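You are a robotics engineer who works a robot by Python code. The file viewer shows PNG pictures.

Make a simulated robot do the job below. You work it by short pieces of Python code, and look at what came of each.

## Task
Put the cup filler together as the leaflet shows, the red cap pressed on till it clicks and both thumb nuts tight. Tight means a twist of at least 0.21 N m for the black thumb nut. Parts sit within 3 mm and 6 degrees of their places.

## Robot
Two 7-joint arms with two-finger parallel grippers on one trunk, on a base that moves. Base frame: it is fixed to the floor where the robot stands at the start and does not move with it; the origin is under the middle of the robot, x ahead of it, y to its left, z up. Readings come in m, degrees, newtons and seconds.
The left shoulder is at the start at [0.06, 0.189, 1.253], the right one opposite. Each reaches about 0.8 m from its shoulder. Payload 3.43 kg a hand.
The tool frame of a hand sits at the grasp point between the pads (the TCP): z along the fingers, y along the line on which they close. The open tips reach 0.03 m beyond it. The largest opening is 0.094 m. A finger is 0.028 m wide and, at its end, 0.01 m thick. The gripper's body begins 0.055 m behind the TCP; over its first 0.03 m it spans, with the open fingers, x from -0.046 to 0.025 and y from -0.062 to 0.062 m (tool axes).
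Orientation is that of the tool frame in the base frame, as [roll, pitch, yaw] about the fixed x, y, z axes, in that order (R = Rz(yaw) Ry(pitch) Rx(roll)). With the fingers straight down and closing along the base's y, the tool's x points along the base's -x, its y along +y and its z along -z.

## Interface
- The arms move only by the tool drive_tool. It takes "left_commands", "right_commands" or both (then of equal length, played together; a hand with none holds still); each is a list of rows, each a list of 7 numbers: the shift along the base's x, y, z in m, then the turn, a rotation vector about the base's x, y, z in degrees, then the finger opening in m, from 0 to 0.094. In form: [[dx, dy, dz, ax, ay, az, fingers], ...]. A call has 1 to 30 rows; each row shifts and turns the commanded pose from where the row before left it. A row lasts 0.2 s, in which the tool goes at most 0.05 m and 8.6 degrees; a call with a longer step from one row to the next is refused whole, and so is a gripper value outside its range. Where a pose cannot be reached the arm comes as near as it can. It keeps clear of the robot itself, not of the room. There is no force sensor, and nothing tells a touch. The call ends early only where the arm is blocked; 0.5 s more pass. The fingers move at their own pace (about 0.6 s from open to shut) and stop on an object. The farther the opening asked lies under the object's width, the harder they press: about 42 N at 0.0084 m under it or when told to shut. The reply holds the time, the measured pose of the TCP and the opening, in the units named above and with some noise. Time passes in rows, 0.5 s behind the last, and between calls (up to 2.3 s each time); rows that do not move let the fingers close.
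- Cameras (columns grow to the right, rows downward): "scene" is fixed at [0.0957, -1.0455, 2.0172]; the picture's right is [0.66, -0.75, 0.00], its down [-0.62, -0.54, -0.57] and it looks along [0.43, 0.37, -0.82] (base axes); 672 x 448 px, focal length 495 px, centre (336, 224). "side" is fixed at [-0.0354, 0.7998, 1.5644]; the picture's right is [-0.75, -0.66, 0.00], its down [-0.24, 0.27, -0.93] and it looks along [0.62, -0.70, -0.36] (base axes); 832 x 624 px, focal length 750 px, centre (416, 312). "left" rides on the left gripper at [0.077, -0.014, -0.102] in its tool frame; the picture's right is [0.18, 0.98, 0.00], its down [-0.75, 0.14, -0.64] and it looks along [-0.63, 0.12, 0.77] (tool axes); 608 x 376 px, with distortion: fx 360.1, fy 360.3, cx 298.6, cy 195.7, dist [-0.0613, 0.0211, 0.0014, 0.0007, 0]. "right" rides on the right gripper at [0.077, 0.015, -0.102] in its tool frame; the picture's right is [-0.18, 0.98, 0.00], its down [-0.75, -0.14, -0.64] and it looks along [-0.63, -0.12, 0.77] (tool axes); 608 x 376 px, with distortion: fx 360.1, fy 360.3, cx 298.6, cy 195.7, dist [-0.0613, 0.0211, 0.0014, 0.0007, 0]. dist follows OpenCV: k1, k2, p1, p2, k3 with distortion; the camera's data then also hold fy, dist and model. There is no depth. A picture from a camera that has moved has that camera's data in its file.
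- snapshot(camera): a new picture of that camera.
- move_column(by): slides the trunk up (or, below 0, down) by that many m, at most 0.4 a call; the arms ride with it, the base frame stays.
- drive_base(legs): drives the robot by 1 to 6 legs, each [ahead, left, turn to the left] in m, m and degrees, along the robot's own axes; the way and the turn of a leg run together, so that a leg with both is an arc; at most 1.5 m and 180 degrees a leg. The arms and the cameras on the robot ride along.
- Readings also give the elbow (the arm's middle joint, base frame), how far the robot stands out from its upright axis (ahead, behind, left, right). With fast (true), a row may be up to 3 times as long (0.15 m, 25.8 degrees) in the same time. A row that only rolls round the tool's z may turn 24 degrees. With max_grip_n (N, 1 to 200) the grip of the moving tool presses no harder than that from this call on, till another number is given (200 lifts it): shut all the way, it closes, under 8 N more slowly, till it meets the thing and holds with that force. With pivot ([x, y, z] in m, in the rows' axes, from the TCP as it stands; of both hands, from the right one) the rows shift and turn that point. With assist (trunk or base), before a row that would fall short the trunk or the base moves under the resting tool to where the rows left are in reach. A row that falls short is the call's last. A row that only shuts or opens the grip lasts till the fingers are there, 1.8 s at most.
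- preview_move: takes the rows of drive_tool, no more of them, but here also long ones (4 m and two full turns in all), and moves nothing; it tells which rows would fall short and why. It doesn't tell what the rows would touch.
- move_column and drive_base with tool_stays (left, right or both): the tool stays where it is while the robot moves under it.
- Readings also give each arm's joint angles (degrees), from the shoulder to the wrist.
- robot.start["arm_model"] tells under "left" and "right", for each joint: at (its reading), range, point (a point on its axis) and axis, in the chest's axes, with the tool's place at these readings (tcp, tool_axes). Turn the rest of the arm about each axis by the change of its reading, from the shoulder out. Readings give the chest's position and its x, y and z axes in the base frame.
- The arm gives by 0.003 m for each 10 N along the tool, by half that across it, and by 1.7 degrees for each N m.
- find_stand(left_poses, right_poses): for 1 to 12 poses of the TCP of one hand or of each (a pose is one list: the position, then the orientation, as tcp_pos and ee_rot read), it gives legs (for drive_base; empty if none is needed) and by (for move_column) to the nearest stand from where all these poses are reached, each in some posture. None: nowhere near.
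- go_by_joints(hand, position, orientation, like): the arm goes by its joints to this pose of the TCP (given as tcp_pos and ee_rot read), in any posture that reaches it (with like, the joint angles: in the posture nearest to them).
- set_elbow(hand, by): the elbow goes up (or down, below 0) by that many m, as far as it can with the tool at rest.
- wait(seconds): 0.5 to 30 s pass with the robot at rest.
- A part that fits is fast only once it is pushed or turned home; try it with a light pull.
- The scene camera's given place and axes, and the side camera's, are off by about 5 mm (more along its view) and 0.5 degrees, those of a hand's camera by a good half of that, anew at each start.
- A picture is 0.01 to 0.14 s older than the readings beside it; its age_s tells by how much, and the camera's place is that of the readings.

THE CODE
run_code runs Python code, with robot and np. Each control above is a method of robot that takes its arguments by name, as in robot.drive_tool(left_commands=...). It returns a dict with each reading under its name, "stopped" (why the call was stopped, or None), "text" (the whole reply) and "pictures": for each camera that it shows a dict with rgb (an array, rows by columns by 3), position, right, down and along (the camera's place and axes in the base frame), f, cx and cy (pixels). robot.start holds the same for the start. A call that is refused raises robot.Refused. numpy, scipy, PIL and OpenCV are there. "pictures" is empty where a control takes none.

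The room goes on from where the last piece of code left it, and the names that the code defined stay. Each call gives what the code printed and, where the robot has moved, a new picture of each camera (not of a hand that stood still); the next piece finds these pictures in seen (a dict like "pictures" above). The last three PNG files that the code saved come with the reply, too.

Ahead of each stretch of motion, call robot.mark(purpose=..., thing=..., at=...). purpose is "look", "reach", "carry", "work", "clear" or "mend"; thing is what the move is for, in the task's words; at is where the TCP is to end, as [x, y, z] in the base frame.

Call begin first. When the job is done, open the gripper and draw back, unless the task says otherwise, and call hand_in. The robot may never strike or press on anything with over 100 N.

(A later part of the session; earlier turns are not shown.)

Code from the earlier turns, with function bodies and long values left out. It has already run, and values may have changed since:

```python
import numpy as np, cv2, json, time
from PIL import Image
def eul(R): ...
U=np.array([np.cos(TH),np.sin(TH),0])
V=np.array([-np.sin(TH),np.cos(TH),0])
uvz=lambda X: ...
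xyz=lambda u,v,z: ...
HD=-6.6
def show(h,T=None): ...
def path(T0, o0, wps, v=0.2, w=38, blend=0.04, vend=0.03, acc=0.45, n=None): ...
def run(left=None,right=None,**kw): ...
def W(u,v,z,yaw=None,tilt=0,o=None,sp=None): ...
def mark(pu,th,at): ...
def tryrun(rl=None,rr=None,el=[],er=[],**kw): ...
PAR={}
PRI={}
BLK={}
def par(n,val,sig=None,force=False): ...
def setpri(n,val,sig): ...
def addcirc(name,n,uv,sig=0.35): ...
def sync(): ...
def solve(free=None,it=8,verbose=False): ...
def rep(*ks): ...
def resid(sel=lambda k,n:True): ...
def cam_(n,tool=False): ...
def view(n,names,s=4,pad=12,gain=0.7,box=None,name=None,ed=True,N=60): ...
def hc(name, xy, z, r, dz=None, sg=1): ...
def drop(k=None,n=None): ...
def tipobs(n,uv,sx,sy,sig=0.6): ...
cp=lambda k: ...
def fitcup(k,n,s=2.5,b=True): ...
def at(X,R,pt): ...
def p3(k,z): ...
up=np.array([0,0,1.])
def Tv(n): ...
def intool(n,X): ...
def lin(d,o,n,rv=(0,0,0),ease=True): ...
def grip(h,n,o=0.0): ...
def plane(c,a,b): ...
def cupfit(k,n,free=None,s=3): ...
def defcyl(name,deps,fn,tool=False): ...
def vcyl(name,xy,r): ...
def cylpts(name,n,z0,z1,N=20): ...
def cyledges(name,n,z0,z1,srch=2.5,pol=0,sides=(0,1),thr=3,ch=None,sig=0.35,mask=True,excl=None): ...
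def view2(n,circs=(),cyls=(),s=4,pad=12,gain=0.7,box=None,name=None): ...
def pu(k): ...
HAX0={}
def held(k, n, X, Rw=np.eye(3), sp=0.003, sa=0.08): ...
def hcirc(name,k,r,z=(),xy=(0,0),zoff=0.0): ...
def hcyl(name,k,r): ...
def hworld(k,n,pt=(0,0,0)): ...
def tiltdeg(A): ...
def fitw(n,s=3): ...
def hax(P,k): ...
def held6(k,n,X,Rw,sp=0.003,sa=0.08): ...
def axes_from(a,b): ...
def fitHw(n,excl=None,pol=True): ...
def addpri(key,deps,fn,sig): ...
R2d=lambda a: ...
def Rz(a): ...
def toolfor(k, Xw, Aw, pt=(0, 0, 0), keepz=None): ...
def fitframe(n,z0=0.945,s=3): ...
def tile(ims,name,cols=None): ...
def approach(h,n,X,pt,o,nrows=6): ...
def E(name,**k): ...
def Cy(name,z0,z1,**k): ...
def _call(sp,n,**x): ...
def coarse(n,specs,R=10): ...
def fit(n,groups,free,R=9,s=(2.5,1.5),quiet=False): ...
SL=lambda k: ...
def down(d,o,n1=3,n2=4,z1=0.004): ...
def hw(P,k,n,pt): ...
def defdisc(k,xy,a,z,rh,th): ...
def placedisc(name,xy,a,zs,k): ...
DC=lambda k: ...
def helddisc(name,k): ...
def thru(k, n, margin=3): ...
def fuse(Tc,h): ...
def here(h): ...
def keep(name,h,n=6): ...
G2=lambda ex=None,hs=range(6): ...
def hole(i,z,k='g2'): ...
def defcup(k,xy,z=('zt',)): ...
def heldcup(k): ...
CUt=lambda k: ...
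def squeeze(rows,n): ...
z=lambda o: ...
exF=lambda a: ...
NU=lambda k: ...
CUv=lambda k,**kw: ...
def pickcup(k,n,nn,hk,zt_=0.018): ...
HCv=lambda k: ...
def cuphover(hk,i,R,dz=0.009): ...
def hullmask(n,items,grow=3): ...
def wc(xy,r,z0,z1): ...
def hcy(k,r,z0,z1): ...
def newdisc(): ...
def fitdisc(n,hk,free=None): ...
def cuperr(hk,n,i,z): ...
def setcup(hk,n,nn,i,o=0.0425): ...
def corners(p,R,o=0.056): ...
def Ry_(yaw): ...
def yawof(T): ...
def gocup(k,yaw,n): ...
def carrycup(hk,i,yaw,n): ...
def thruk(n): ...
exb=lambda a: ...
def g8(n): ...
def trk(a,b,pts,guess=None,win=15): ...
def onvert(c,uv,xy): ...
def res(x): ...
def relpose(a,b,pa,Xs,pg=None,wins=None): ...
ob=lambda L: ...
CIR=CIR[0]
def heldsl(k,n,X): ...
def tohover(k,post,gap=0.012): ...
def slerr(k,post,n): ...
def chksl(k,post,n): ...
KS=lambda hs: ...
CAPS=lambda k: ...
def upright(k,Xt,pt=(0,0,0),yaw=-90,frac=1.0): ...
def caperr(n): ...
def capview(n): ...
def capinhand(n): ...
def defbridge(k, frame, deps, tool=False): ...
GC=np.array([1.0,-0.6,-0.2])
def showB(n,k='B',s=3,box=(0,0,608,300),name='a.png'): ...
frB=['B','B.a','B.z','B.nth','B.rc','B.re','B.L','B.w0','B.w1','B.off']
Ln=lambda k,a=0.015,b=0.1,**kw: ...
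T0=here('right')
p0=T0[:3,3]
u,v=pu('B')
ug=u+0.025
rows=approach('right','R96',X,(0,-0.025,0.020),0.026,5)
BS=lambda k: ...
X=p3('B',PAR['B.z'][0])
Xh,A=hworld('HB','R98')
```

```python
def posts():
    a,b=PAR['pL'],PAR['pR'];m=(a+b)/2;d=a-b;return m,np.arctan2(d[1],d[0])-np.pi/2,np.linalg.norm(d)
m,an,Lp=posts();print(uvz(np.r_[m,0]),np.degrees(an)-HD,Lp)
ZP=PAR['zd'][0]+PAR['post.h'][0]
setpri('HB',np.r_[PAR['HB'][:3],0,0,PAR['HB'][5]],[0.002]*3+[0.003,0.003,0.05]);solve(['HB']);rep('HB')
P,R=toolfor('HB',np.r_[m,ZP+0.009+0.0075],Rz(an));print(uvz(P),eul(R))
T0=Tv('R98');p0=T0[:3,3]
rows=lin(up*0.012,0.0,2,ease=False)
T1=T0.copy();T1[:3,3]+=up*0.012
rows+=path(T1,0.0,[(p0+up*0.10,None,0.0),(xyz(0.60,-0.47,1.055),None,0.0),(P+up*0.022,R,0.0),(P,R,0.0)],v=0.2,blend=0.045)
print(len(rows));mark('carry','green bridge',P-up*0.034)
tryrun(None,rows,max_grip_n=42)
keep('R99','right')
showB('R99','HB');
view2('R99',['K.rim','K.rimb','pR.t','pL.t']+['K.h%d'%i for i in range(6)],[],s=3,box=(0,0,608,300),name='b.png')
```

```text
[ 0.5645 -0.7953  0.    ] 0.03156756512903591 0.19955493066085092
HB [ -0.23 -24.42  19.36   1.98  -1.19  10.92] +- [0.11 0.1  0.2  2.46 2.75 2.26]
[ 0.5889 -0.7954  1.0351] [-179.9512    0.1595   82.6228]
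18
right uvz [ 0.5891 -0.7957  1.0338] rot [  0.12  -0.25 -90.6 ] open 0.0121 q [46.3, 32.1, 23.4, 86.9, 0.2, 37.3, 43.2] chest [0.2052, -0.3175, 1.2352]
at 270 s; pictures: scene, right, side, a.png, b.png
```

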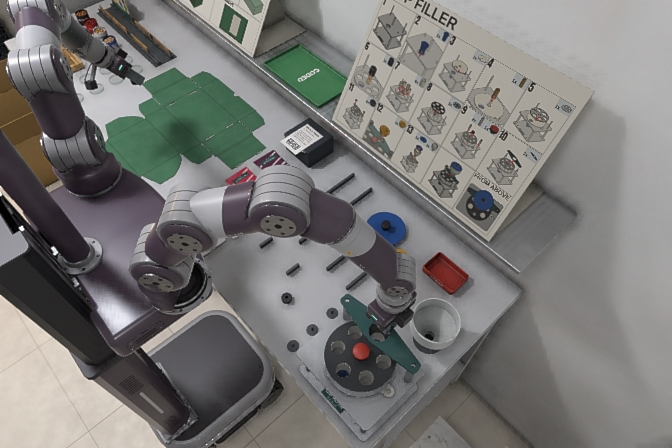

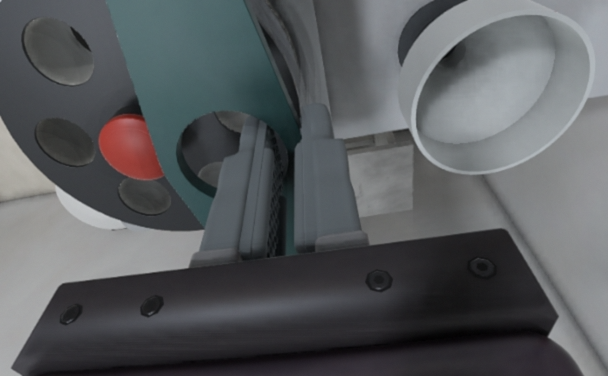

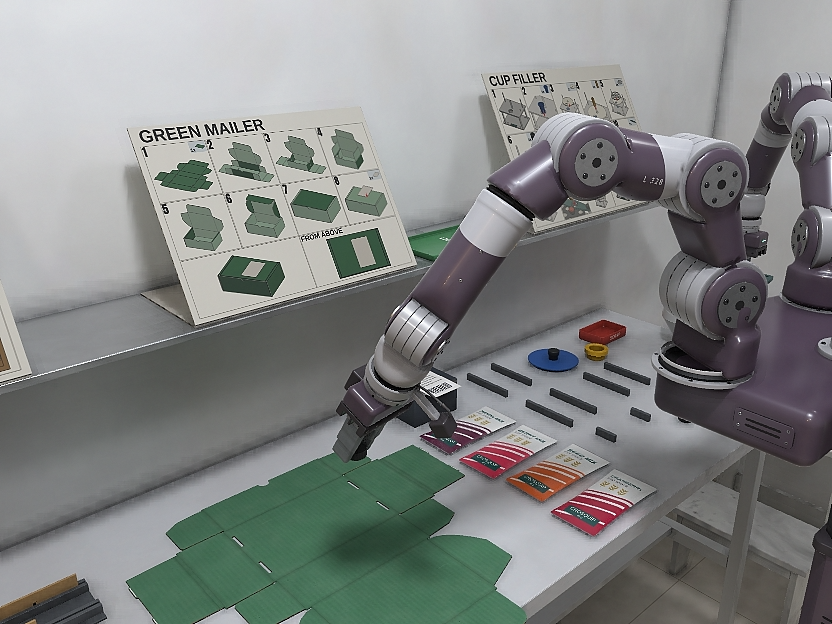

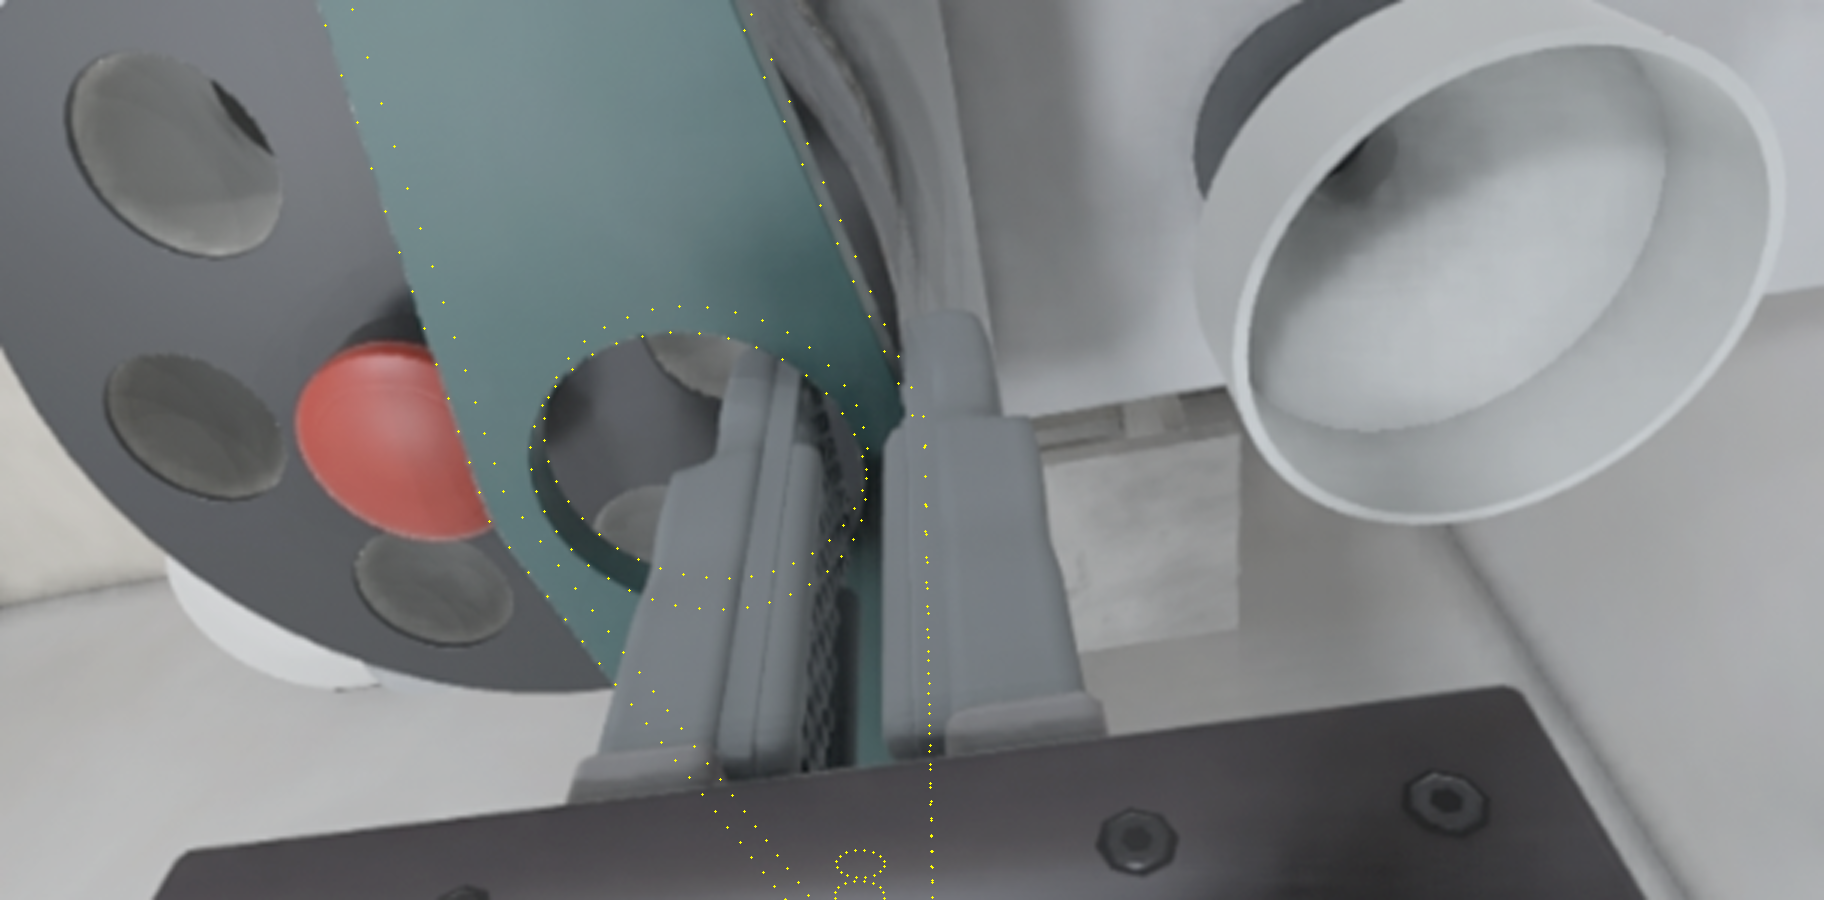

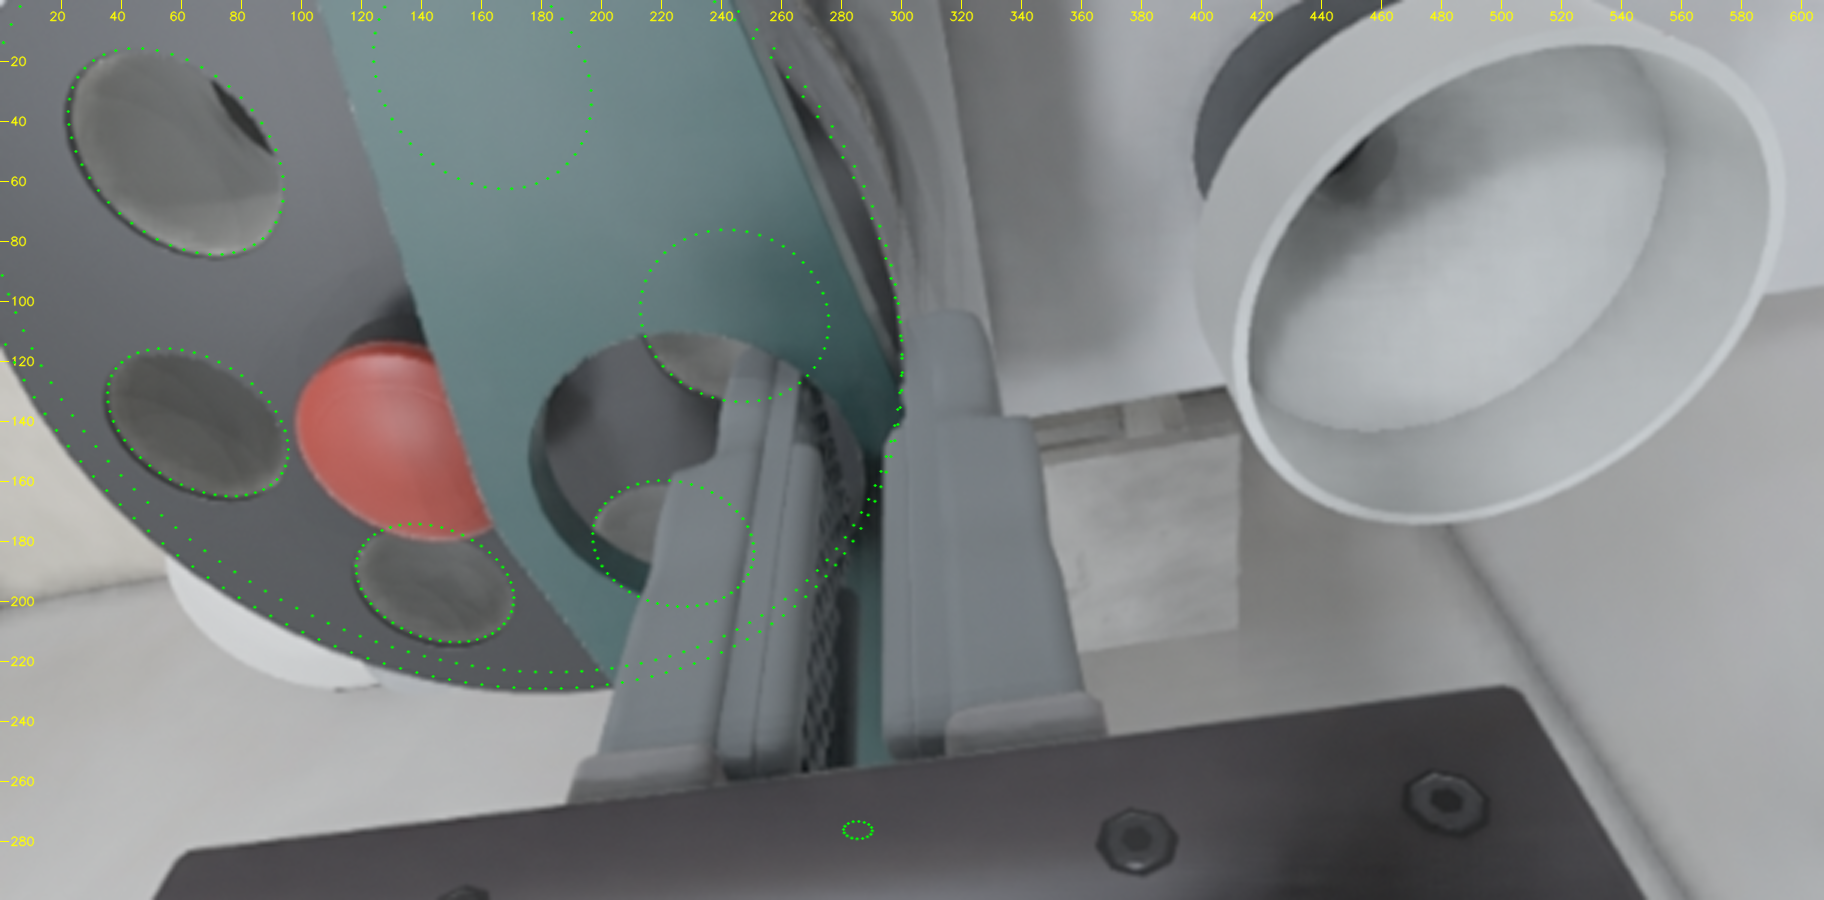

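```python
print([k for k in CIR if k.startswith('hp')],[k for k in BLK if k[0].startswith('hp')])
fit('R99',[KS([2,3,4])+[E('K.rim',arc=(180,115),pol=1)]],['vd.R99'],R=4)
drop('K.h4','R99')
view2('R99',[k for k in CIR if k.startswith('hp')],[],s=4,box=(380,0,608,190),name='a.png')
view2('R82',[k for k in CIR if k.startswith('hp')],[],s=4,box=(380,60,608,250),name='b.png')
```

```text
['hp.to', 'hp.ti', 'hp.cb'] [('hp.ti', 'R45'), ('hp.to', 'R45'), ('hp.ti', 'R46'), ('hp.to', 'R46'), ('hp.ti', 'R23'), ('hp.to', 'R23'), ('hp.ti', 'R9'), ('hp.to', 'R9'), ('hp.ti', 'R8'), ('hp.to', 'R8'), ('hp.ti', 'D0'), ('hp.to', 'D0'), ('hp.ti', 'S0'), ('hp.to', 'S0')]
R99 [[-0.5, 2.0]] {'K.h2': (32, 0.56), 'K.h3': (29, 0.61), 'K.h4': (24, 0.68), 'K.rim': (48, 0.24)}
at 270 s; pictures: a.png, b.png
```

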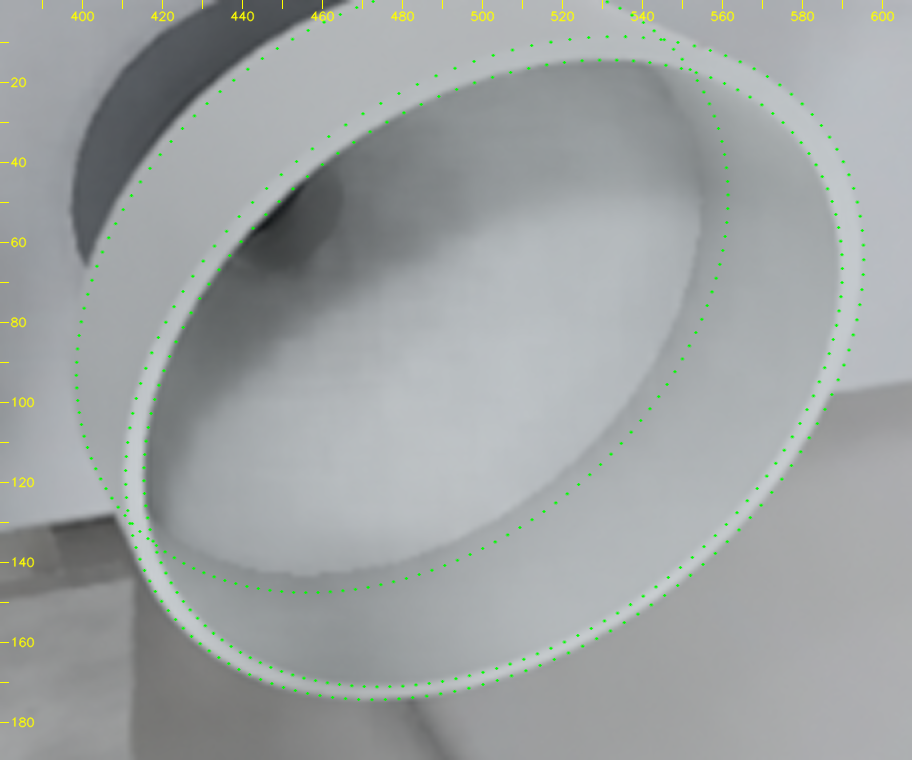

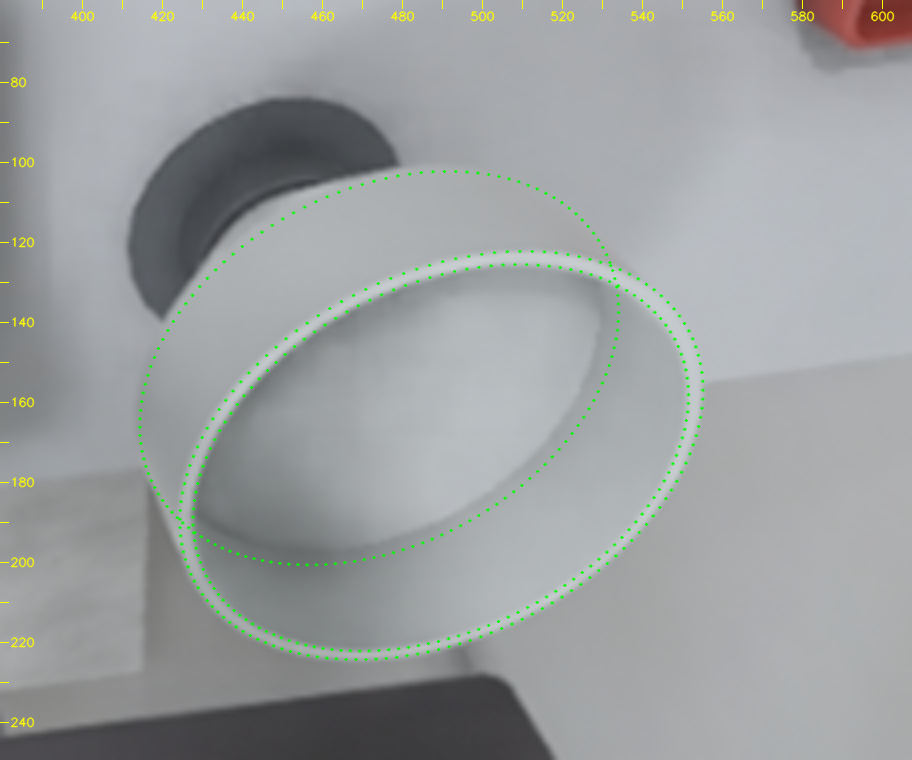

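```python
HP=[E('hp.ti',pol=1,thr=2),E('hp.to',arc=(180,90),pol=-1,thr=2)]
for n in('R82','R83','R99','R89','R85','R78','R76','R75'):
    try: fit(n,[HP],['vd.'+n],R=2,s=(1.5,1.0))
    except Exception as ex_: print(n,ex_)
fit('R85',[[E('pL.t',arc=(180,70),thr=1.0),Cy('pL.c',0.985,0.995,thr=1.5)]],['vd.R85'],R=3)
fit('R85',[KS([2])+[E('K.rim',arc=(180,115),pol=1)],[E('K.rimb',arc=(0,40),pol=1)]],['vd.R85'],R=2)
for n in('R75','R76'): fit(n,[KS([4])+[E('K.rim',arc=(180,115),pol=1)]],['vd.'+n],R=2)
fit('R99',[BS('HB')[2:]+[E('HB.cb',arc=(180,70),thr=2)]],['HB'],R=1,s=(1.5,1.0))
solve()
def berr(n,k='HB'):
    out=[]
    for nm,y in(('pL',1),('pR',-1)):
        X,A=hworld(k,n,(0,y*PAR['B.L'][0],PAR['B.nth'][0]));e=uvz(X)-uvz(np.r_[PAR[nm][:2],PAR['zd'][0]+PAR['post.h'][0]]);out.append(e)
    t=A[:,2];print(n,'L',np.round(out[0]*1e3,2),'R',np.round(out[1]*1e3,2),'tilt u,v',np.round(np.degrees([t@U,t@V]),2));return np.array(out)
berr('R99');m,an,Lp=posts();print(uvz(np.r_[m,0]),np.degrees(an)-HD,Lp);rep('HB','vd.R99','post.h','K','K.a','hp','hp.z')
for n in('R99','R85','R78','R82','R75'): print(n,resid(n) if resid.__code__.co_argcount else '')
```

```text
R82 [[-0.5, 0.0]] {'hp.ti': (160, 0.14), 'hp.to': (81, 0.08)}
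R83 [[-0.5, 0.0]] {'hp.ti': (141, 0.13), 'hp.to': (58, 0.11)}
R99 [[-0.5, 0.0]] {'hp.ti': (160, 0.14), 'hp.to': (81, 0.1)}
R89 [[-0.5, -0.5]] {'hp.ti': (68, 0.16), 'hp.to': (19, 0.06)}
R85 [[-0.5, -0.5]] {'hp.ti': (55, 0.14), 'hp.to': (19, 0.07)}
R78 [[-0.5, -0.5]] {'hp.ti': (14, 0.22), 'hp.to': (4, 0.08)}
R76 [[1.5, -1.0]] {'hp.ti': (4, 0.7), 'hp.to': (16, 0.41)}
R75 [[1.5, -1.0]] {'hp.to': (12, 0.1)}
R85 [[1.5, 0.0]] {'pL.t': (11, 0.28), 'pL.c': (10, 0.59)}
R85 [[0.0, 0.0], [0.0, 0.0]] {'K.h2': (14, 0.68), 'K.rim': (9, 0.15), 'K.rimb': (19, 0.44)}
R75 [[0.0, 0.0]] {'K.h4': (5, 0.24), 'K.rim': (27, 0.14)}
R76 [[1.0, -0.5]] {'K.h4': (8, 0.35), 'K.rim': (29, 0.19)}
R99 [[0.0, 0.0]] {'HB.eLn': (30, 0.43), 'HB.eRn': (21, 0.63), 'HB.eLfb': (25, 0.17), 'HB.cb': (25, 0.17)}
R99 L [0.23 0.14 6.83] R [ 0.4  -0.03  7.14] tilt u,v [-0.24  0.09]
[ 0.5645 -0.7954  0.    ] 0.020668846471165736 0.1996664802011097
HB [ -0.17 -24.49  19.43   1.82  -1.37   9.09] +- [0.19 0.13 0.33 2.34 2.75 2.  ]
vd.R99 [ 0.35  0.11  0.97 -1.04  0.21  0.54] +- [0.15 0.16 0.15 0.68 0.93 0.62]
post.h [81.57] +- [0.28]
K [ 417.93 -848.4 ] +- [0.11 0.14]
K.a [-119.53] +- [0.7]
hp [ 615.22 -921.76] +- [0.21 0.22]
hp.z [921.62] +- [0.3]
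Traceback (most recent call last):
  File "code135", line 16, in <module>
    for n in('R99','R85','R78','R82','R75'): print(n,resid(n) if resid.__code__.co_argcount else '')
                                                     ~~~~~^^^
TypeError: 'str' object is not callable
at 270 s; pictures: none, as the robot has not moved
```

```python
ee=berr('R99');e=ee.mean(0)
d=-(e[0]*U+e[1]*V)*0.7-up*(e[2]+0.0045)
rows=down(d,0.0,1,4,0.003)
tryrun(None,rows,max_grip_n=42)
keep('R100','right')
def bview(n):
    fit(n,[KS([2,3])+[E('K.rim',arc=(180,115),pol=1)]+HP],['vd.'+n],R=4)
    k='HB'+n;par(k,PAR['HB'].copy(),[0.002]*3+[0.02]*3,force=True);HAX0[k]=HAX0['HB'];defbridge(k,lambda P,k=k:(P[k][:3],hax(P,k)),[k],tool=True)
    fit(n,[[E(k+'.c',arc=(0,50),thr=2),E(k+'.cb',arc=(180,70),thr=2)]+[BS(k)[i] for i in(2,3,5)]],[k],R=3);print('in-hand change',np.round((PAR[k]-PAR['HB'])*1e3,1))
    ee=berr(n);berr(n,k);showB(n,'HB')
    for q in [q for q in BLK if q[0].startswith(k+'.')]: BLK.pop(q)
    return ee
ee=bview('R100')
```

```text
R99 L [0.23 0.14 6.83] R [ 0.4  -0.03  7.14] tilt u,v [-0.24  0.09]
right uvz [ 0.5879 -0.7948  1.0229] rot [  0.42  -0.19 -90.54] open 0.0121 q [46.5, 32.9, 24.0, 86.9, 0.4, 35.7, 42.8] chest [0.2056, -0.3176, 1.2352]
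R100 [[0.5, -0.5]] {'K.h2': (34, 0.62), 'K.h3': (29, 0.49), 'K.rim': (41, 0.27), 'hp.ti': (160, 0.17), 'hp.to': (68, 0.09)}
R100 [[0.0, 0.0]] {'HBR100.c': (25, 0.5), 'HBR100.cb': (24, 0.21), 'HBR100.eLn': (30, 0.31), 'HBR100.eRn': (21, 0.37), 'HBR100.eLfb': (26, 0.17)}
in-hand change [ 0.1  0.  -0.3  2.8 -3.9 -2.6]
R100 L [-1.1  -0.23 -3.59] R [-0.77 -0.4  -3.34] tilt u,v [-0.4   0.07]
R100 L [-0.81 -0.14 -3.04] R [-0.98 -0.32 -3.34] tilt u,v [-0.63 -0.09]
at 272 s; pictures: scene, right, side, a.png
```

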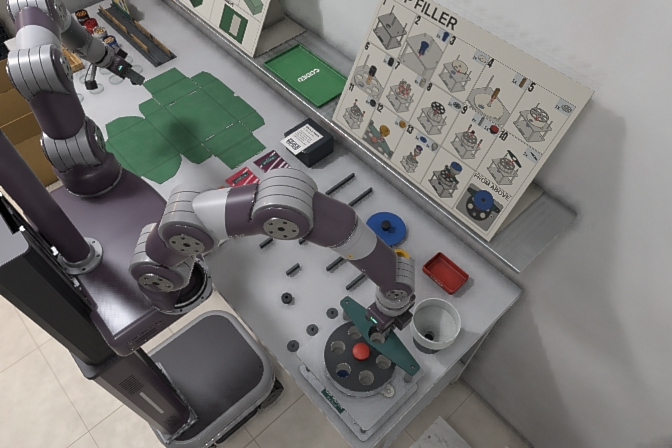

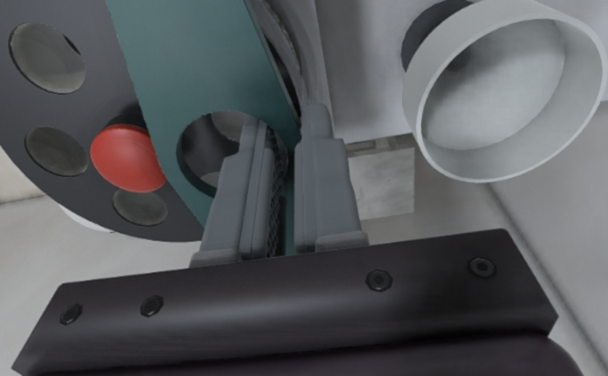

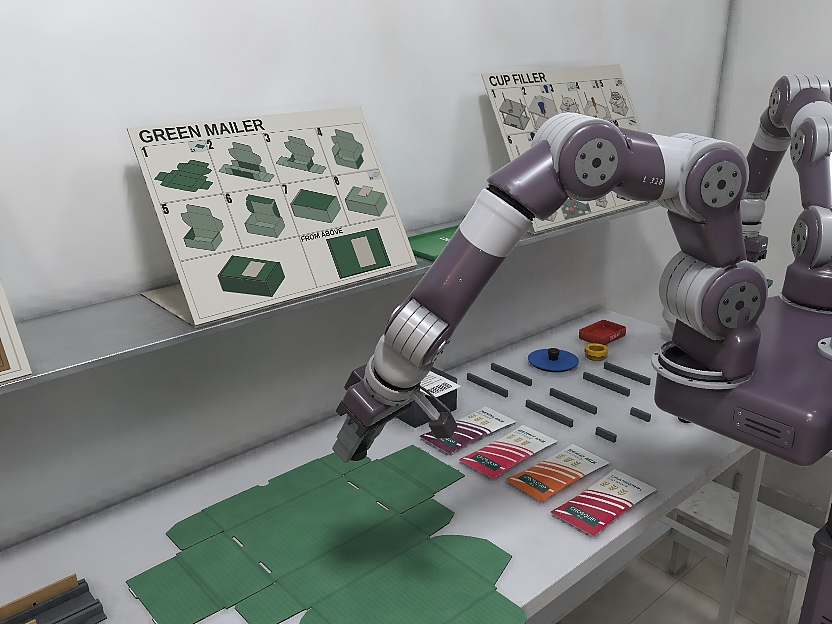

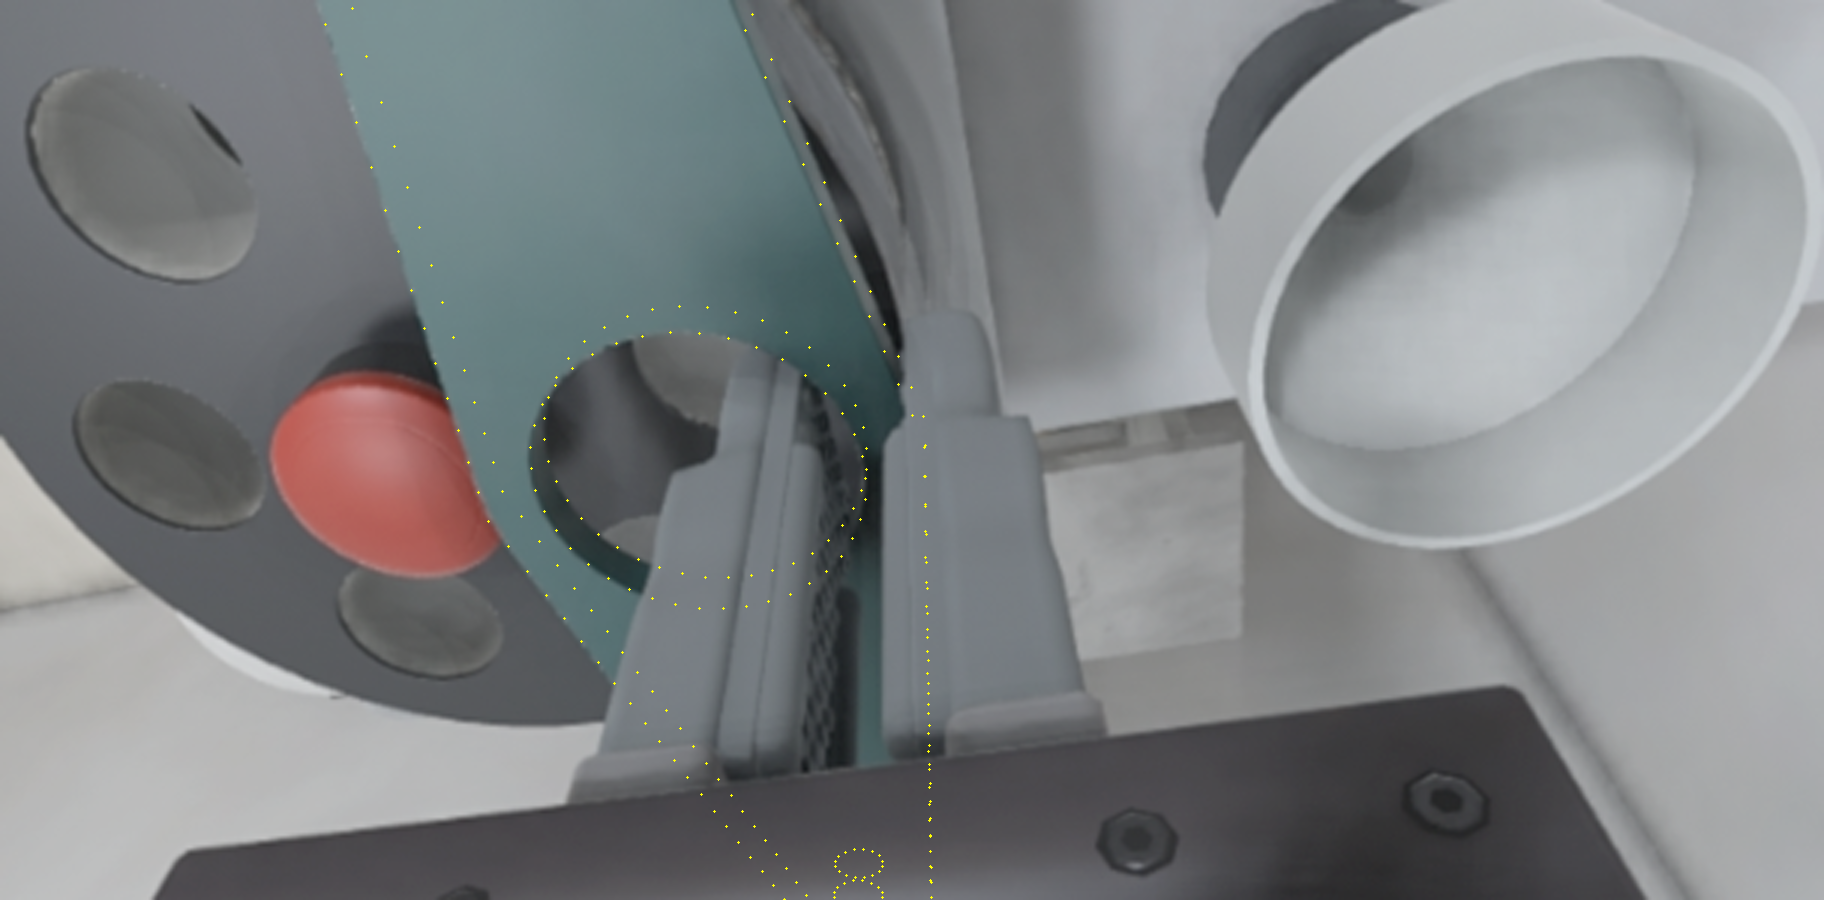

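```python
rows=lin(0.0008*U+0.0002*V-up*0.002,0.0,1,ease=False)+lin(-up*0.019,0.0,5,ease=False)
tryrun(None,rows,max_grip_n=42)
keep('R101','right')
ee=bview('R101')
p=keep('S8','scene',6);Image.fromarray(cv2.resize(np.clip(p['rgb'],0,255).astype(np.uint8)[280:420,300:470],None,fx=7,fy=7,interpolation=cv2.INTER_CUBIC)).save('b.png')
```

```text
right uvz [ 0.5875 -0.7957  1.01  ] rot [ -0.03  -0.39 -90.6 ] open 0.0121 q [46.3, 35.1, 24.5, 85.5, -0.5, 34.7, 43.8] chest [0.2048, -0.3146, 1.2358]
R101 [[-1.0, 0.5]] {'K.h2': (37, 0.51), 'K.h3': (28, 0.46), 'K.rim': (38, 0.29), 'hp.ti': (134, 0.12), 'hp.to': (55, 0.08)}
R101 [[-0.5, 1.0]] {'HBR101.c': (24, 0.5), 'HBR101.cb': (23, 0.23), 'HBR101.eLn': (30, 0.26), 'HBR101.eRn': (21, 0.35), 'HBR101.eLfb': (25, 0.2)}
in-hand change [ 0.2  0.1 -1.   4.4 -0.5 -0.1]
R101 L [ -0.91   0.31 -15.98] R [ -0.86   0.13 -15.08] tilt u,v [-0.05  0.26]
R101 L [ -0.81   0.54 -14.56] R [ -0.8    0.37 -14.53] tilt u,v [-0.08  0.01]
at 273 s; pictures: scene, right, side, a.png, b.png
```

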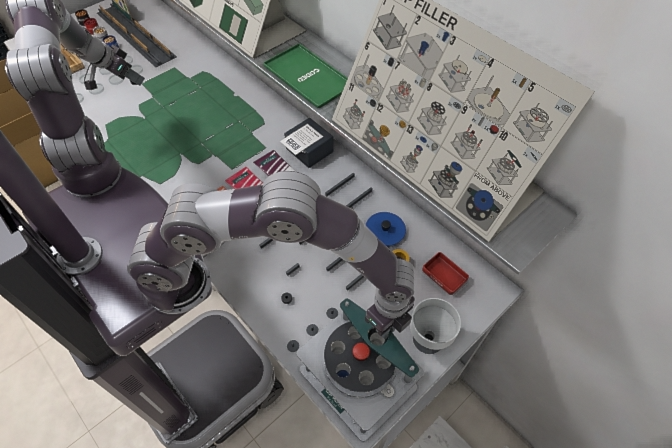

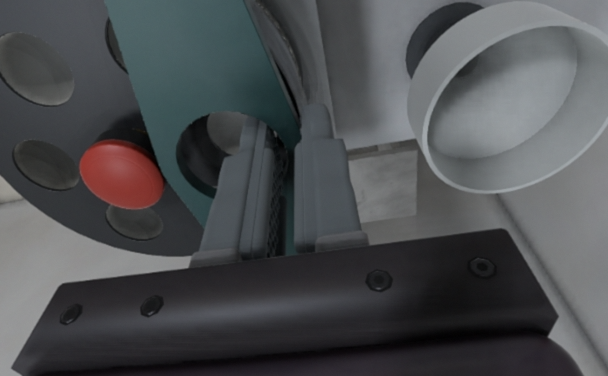

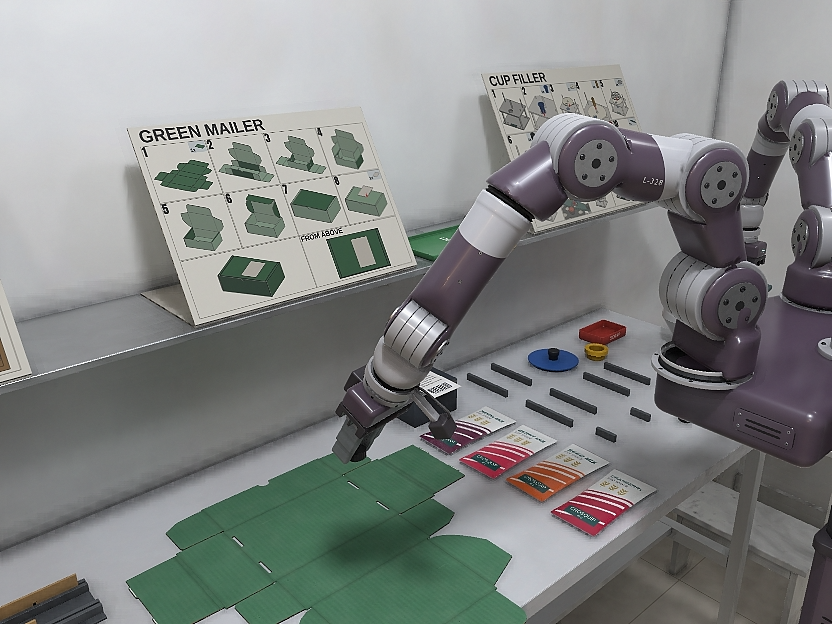

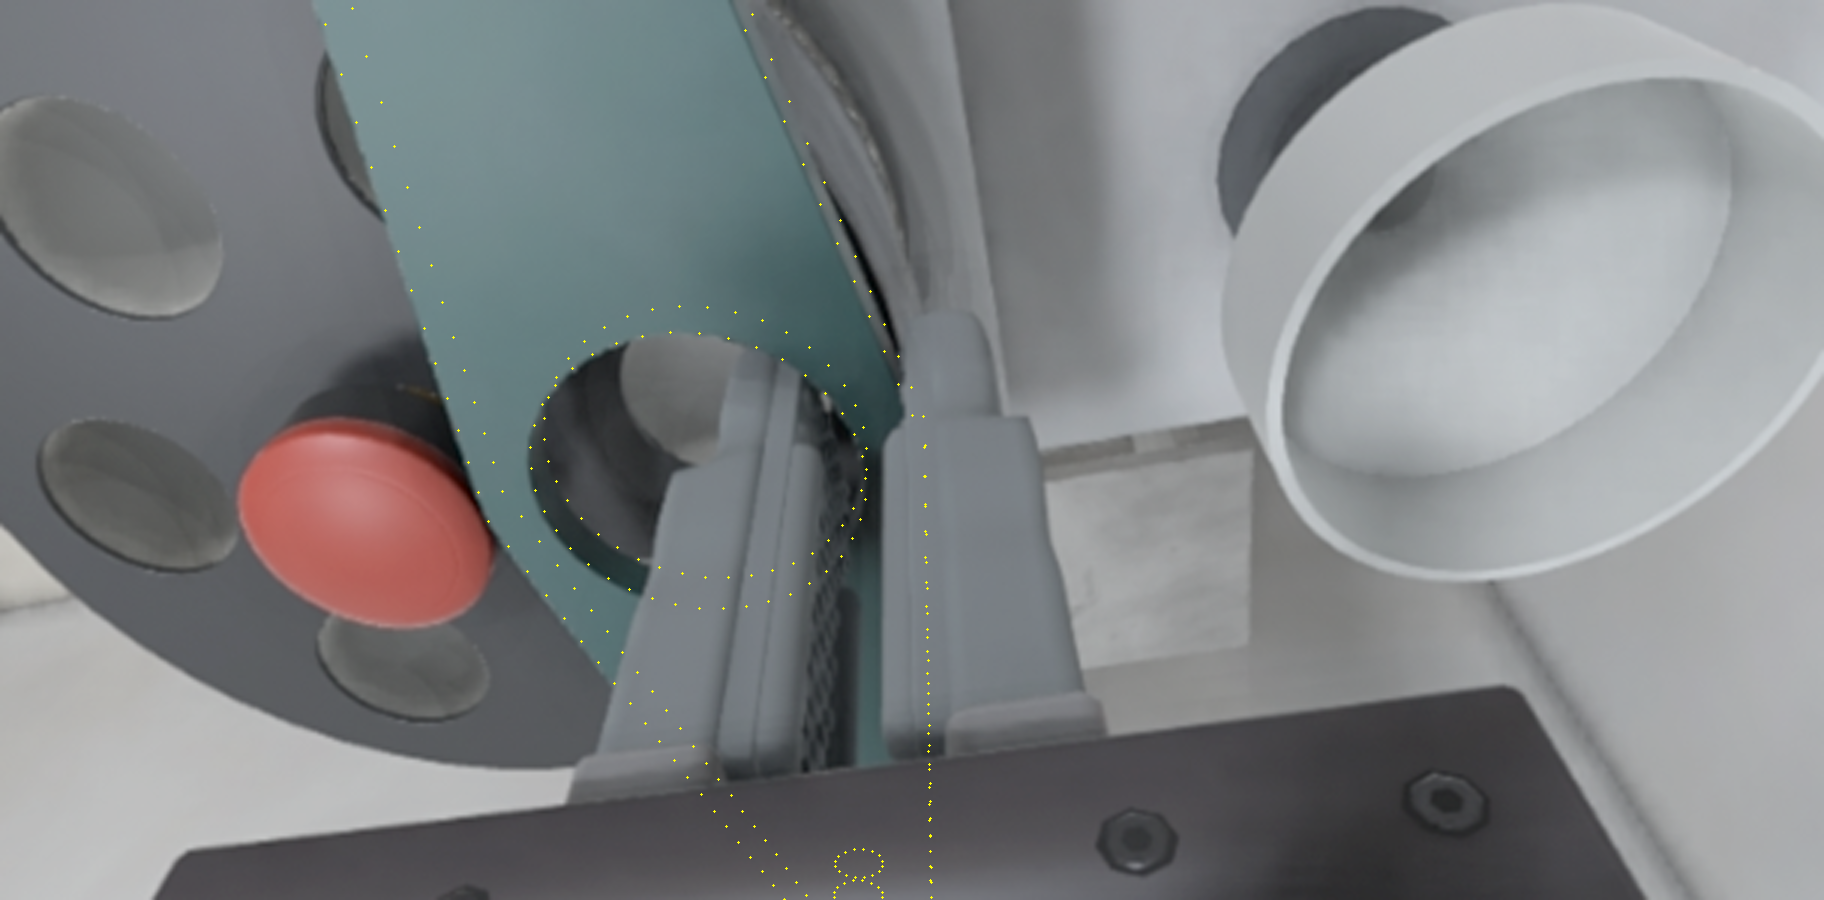

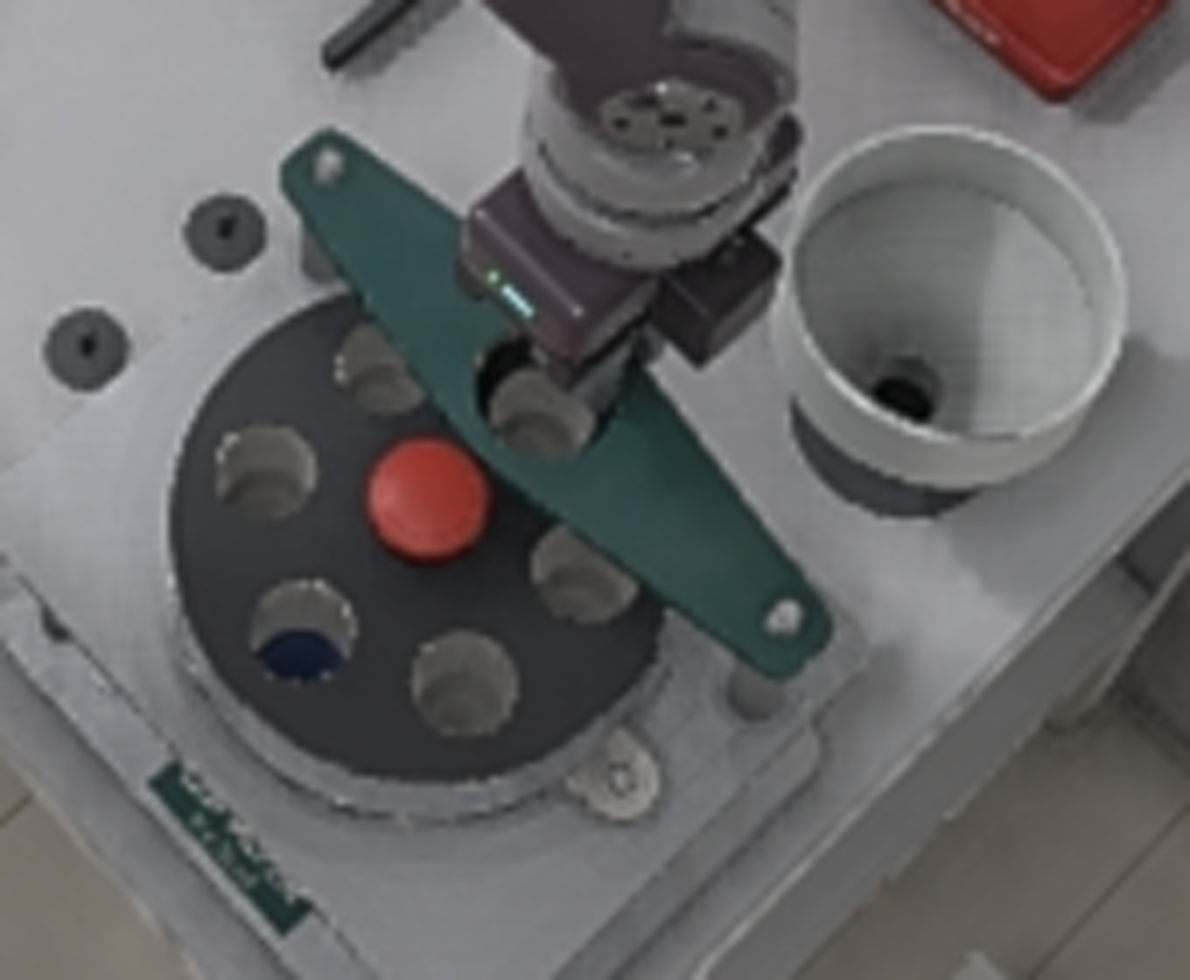

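```python
mark('mend','green bridge',Tv('R101')[:3,3]-up*0.009)
rows=lin(up*0.008,0.0,2,ease=False)+lin(up*0.0025+0.0007*U-0.0002*V,0.0,1,ease=False)
r=run(right=rows,max_grip_n=42);show('right');print(r['stopped'])
keep('R102','right')
ee=bview('R102')
```

```text
right uvz [ 0.5884 -0.7961  1.0108] rot [  0.15  -0.08 -90.56] open 0.0121 q [46.4, 34.5, 24.5, 86.0, 0.2, 34.8, 43.1] chest [0.2064, -0.3171, 1.2341]
None
R102 [[0.5, 0.5]] {'K.h2': (36, 0.48), 'K.h3': (29, 0.56), 'K.rim': (37, 0.29), 'hp.ti': (136, 0.12), 'hp.to': (56, 0.09)}
R102 [[-1.0, 1.5]] {'HBR102.c': (25, 0.54), 'HBR102.cb': (24, 0.32), 'HBR102.eLn': (30, 0.26), 'HBR102.eRn': (21, 0.33), 'HBR102.eLfb': (24, 0.2)}
in-hand change [ 0.3  0.1 -1.6  2.9 13.8  1. ]
R102 L [ -0.63   0.19 -15.26] R [ -0.62   0.01 -15.33] tilt u,v [-0.22 -0.02]
R102 L [ -0.71   0.46 -13.41] R [ -0.51   0.29 -14.06] tilt u,v [ 0.58 -0.19]
at 274 s; pictures: scene, side, a.png
```

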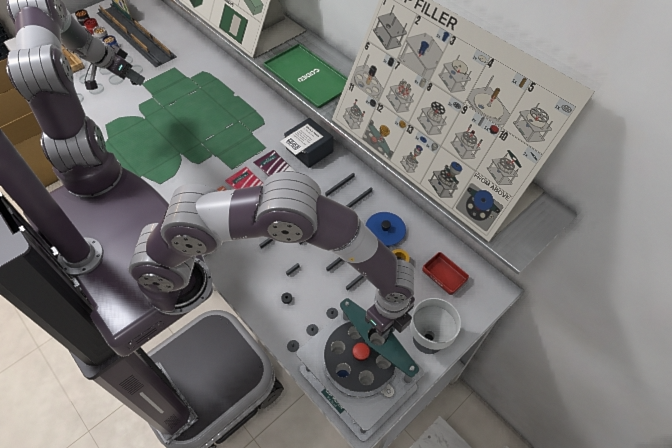

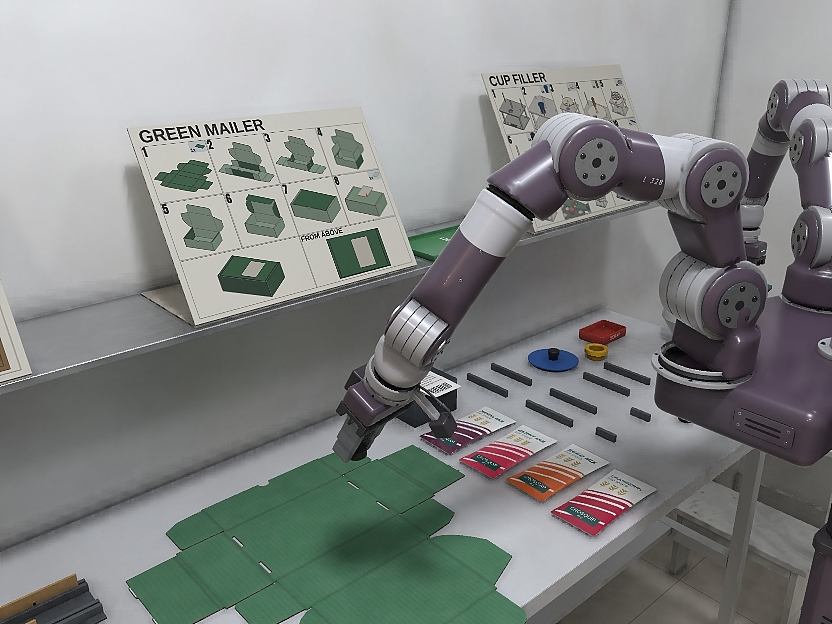

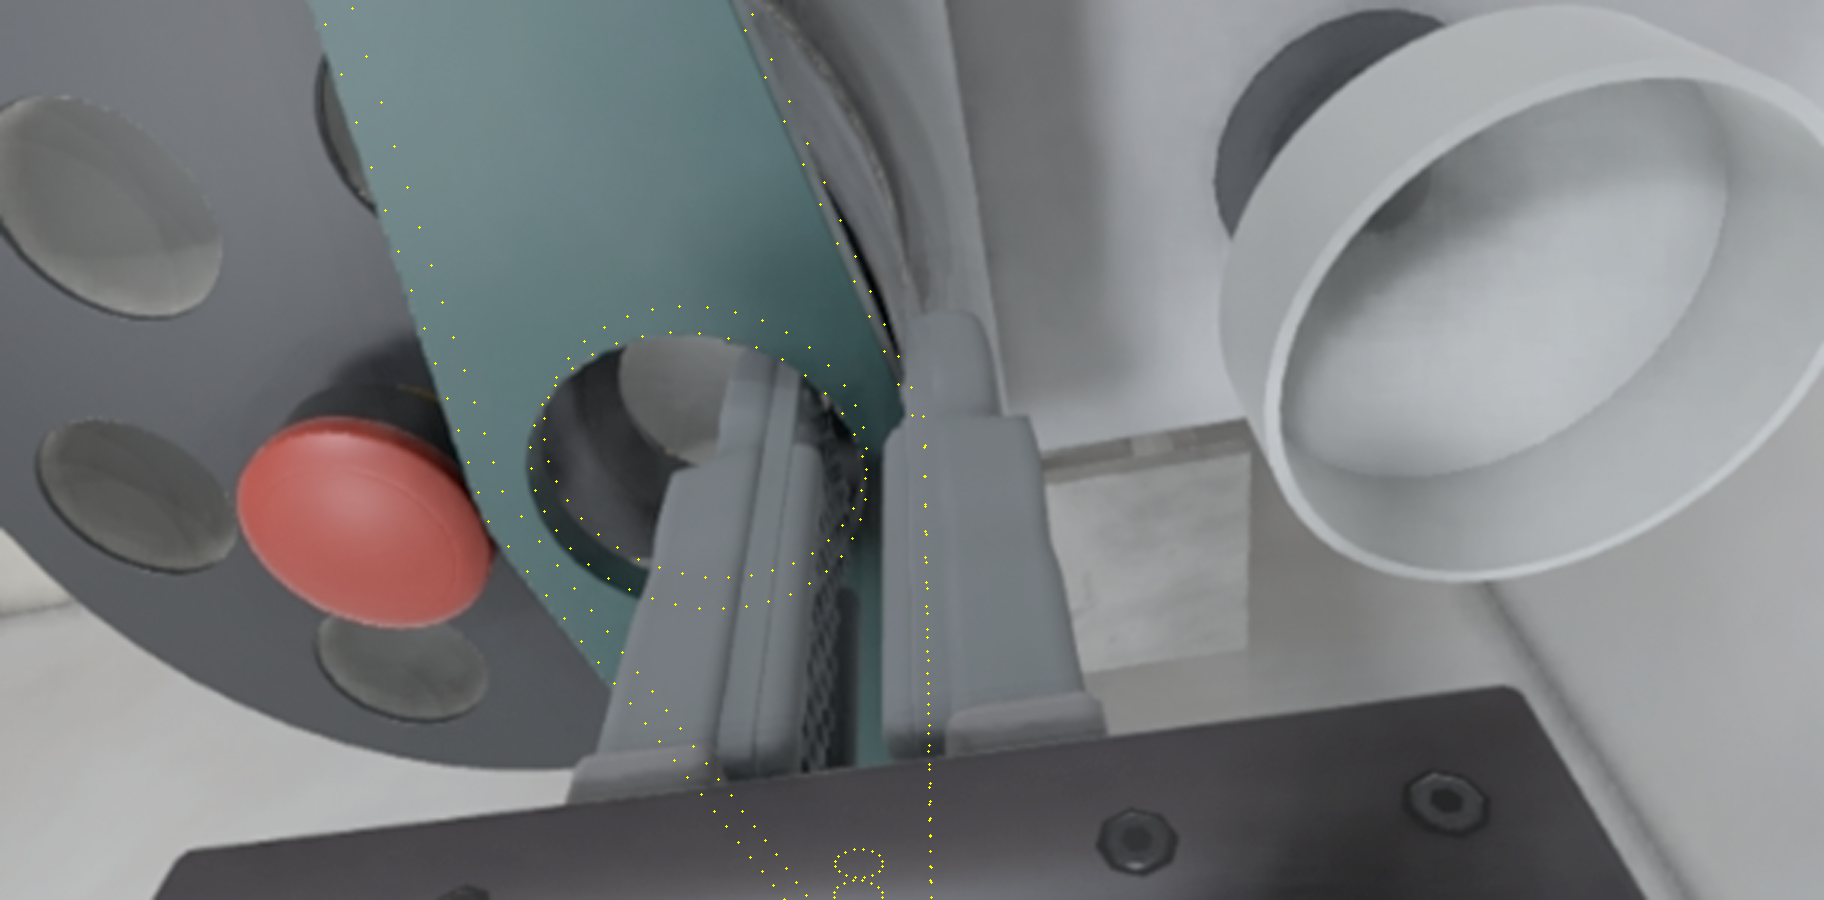

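```python
c=cam_('R78')
for y in(165,192.3): print(y,np.round((onvert(c,(291,y),PAR['pR'][:2]+0.004*V[:2])[2]-PAR['zd'][0]-PAR['post.h'][0])*1e3,1))
rows=lin(up*0.002+0.0006*U-0.0004*V,0.0,1,ease=False)
r=run(right=rows,max_grip_n=42);show('right');print(r['stopped'])
keep('R103','right')
ee=bview('R103')
```

```text
165 -16.3
192.3 -1.0
right uvz [ 0.5897 -0.7959  1.0142] rot [  0.21  -0.19 -90.49] open 0.0121 q [46.3, 34.3, 24.3, 86.0, 0.2, 35.1, 43.2] chest [0.2062, -0.3169, 1.2343]
None
R103 [[0.5, 0.5]] {'K.h2': (35, 0.57), 'K.h3': (29, 0.55), 'K.rim': (37, 0.24), 'hp.ti': (143, 0.14), 'hp.to': (58, 0.09)}
R103 [[-1.5, 1.0]] {'HBR103.c': (26, 0.56), 'HBR103.cb': (24, 0.21), 'HBR103.eLn': (29, 0.32), 'HBR103.eRn': (21, 0.32), 'HBR103.eLfb': (23, 0.48)}
in-hand change [ 0.3  0.1 -1.5  2.  14.5  0.8]
R103 L [  0.38  -0.38 -12.34] R [  0.59  -0.55 -12.1 ] tilt u,v [-0.3   0.07]
R103 L [  0.26  -0.11 -10.66] R [  0.63  -0.28 -10.83] tilt u,v [ 0.54 -0.05]
at 275 s; pictures: scene, right, side, a.png
```

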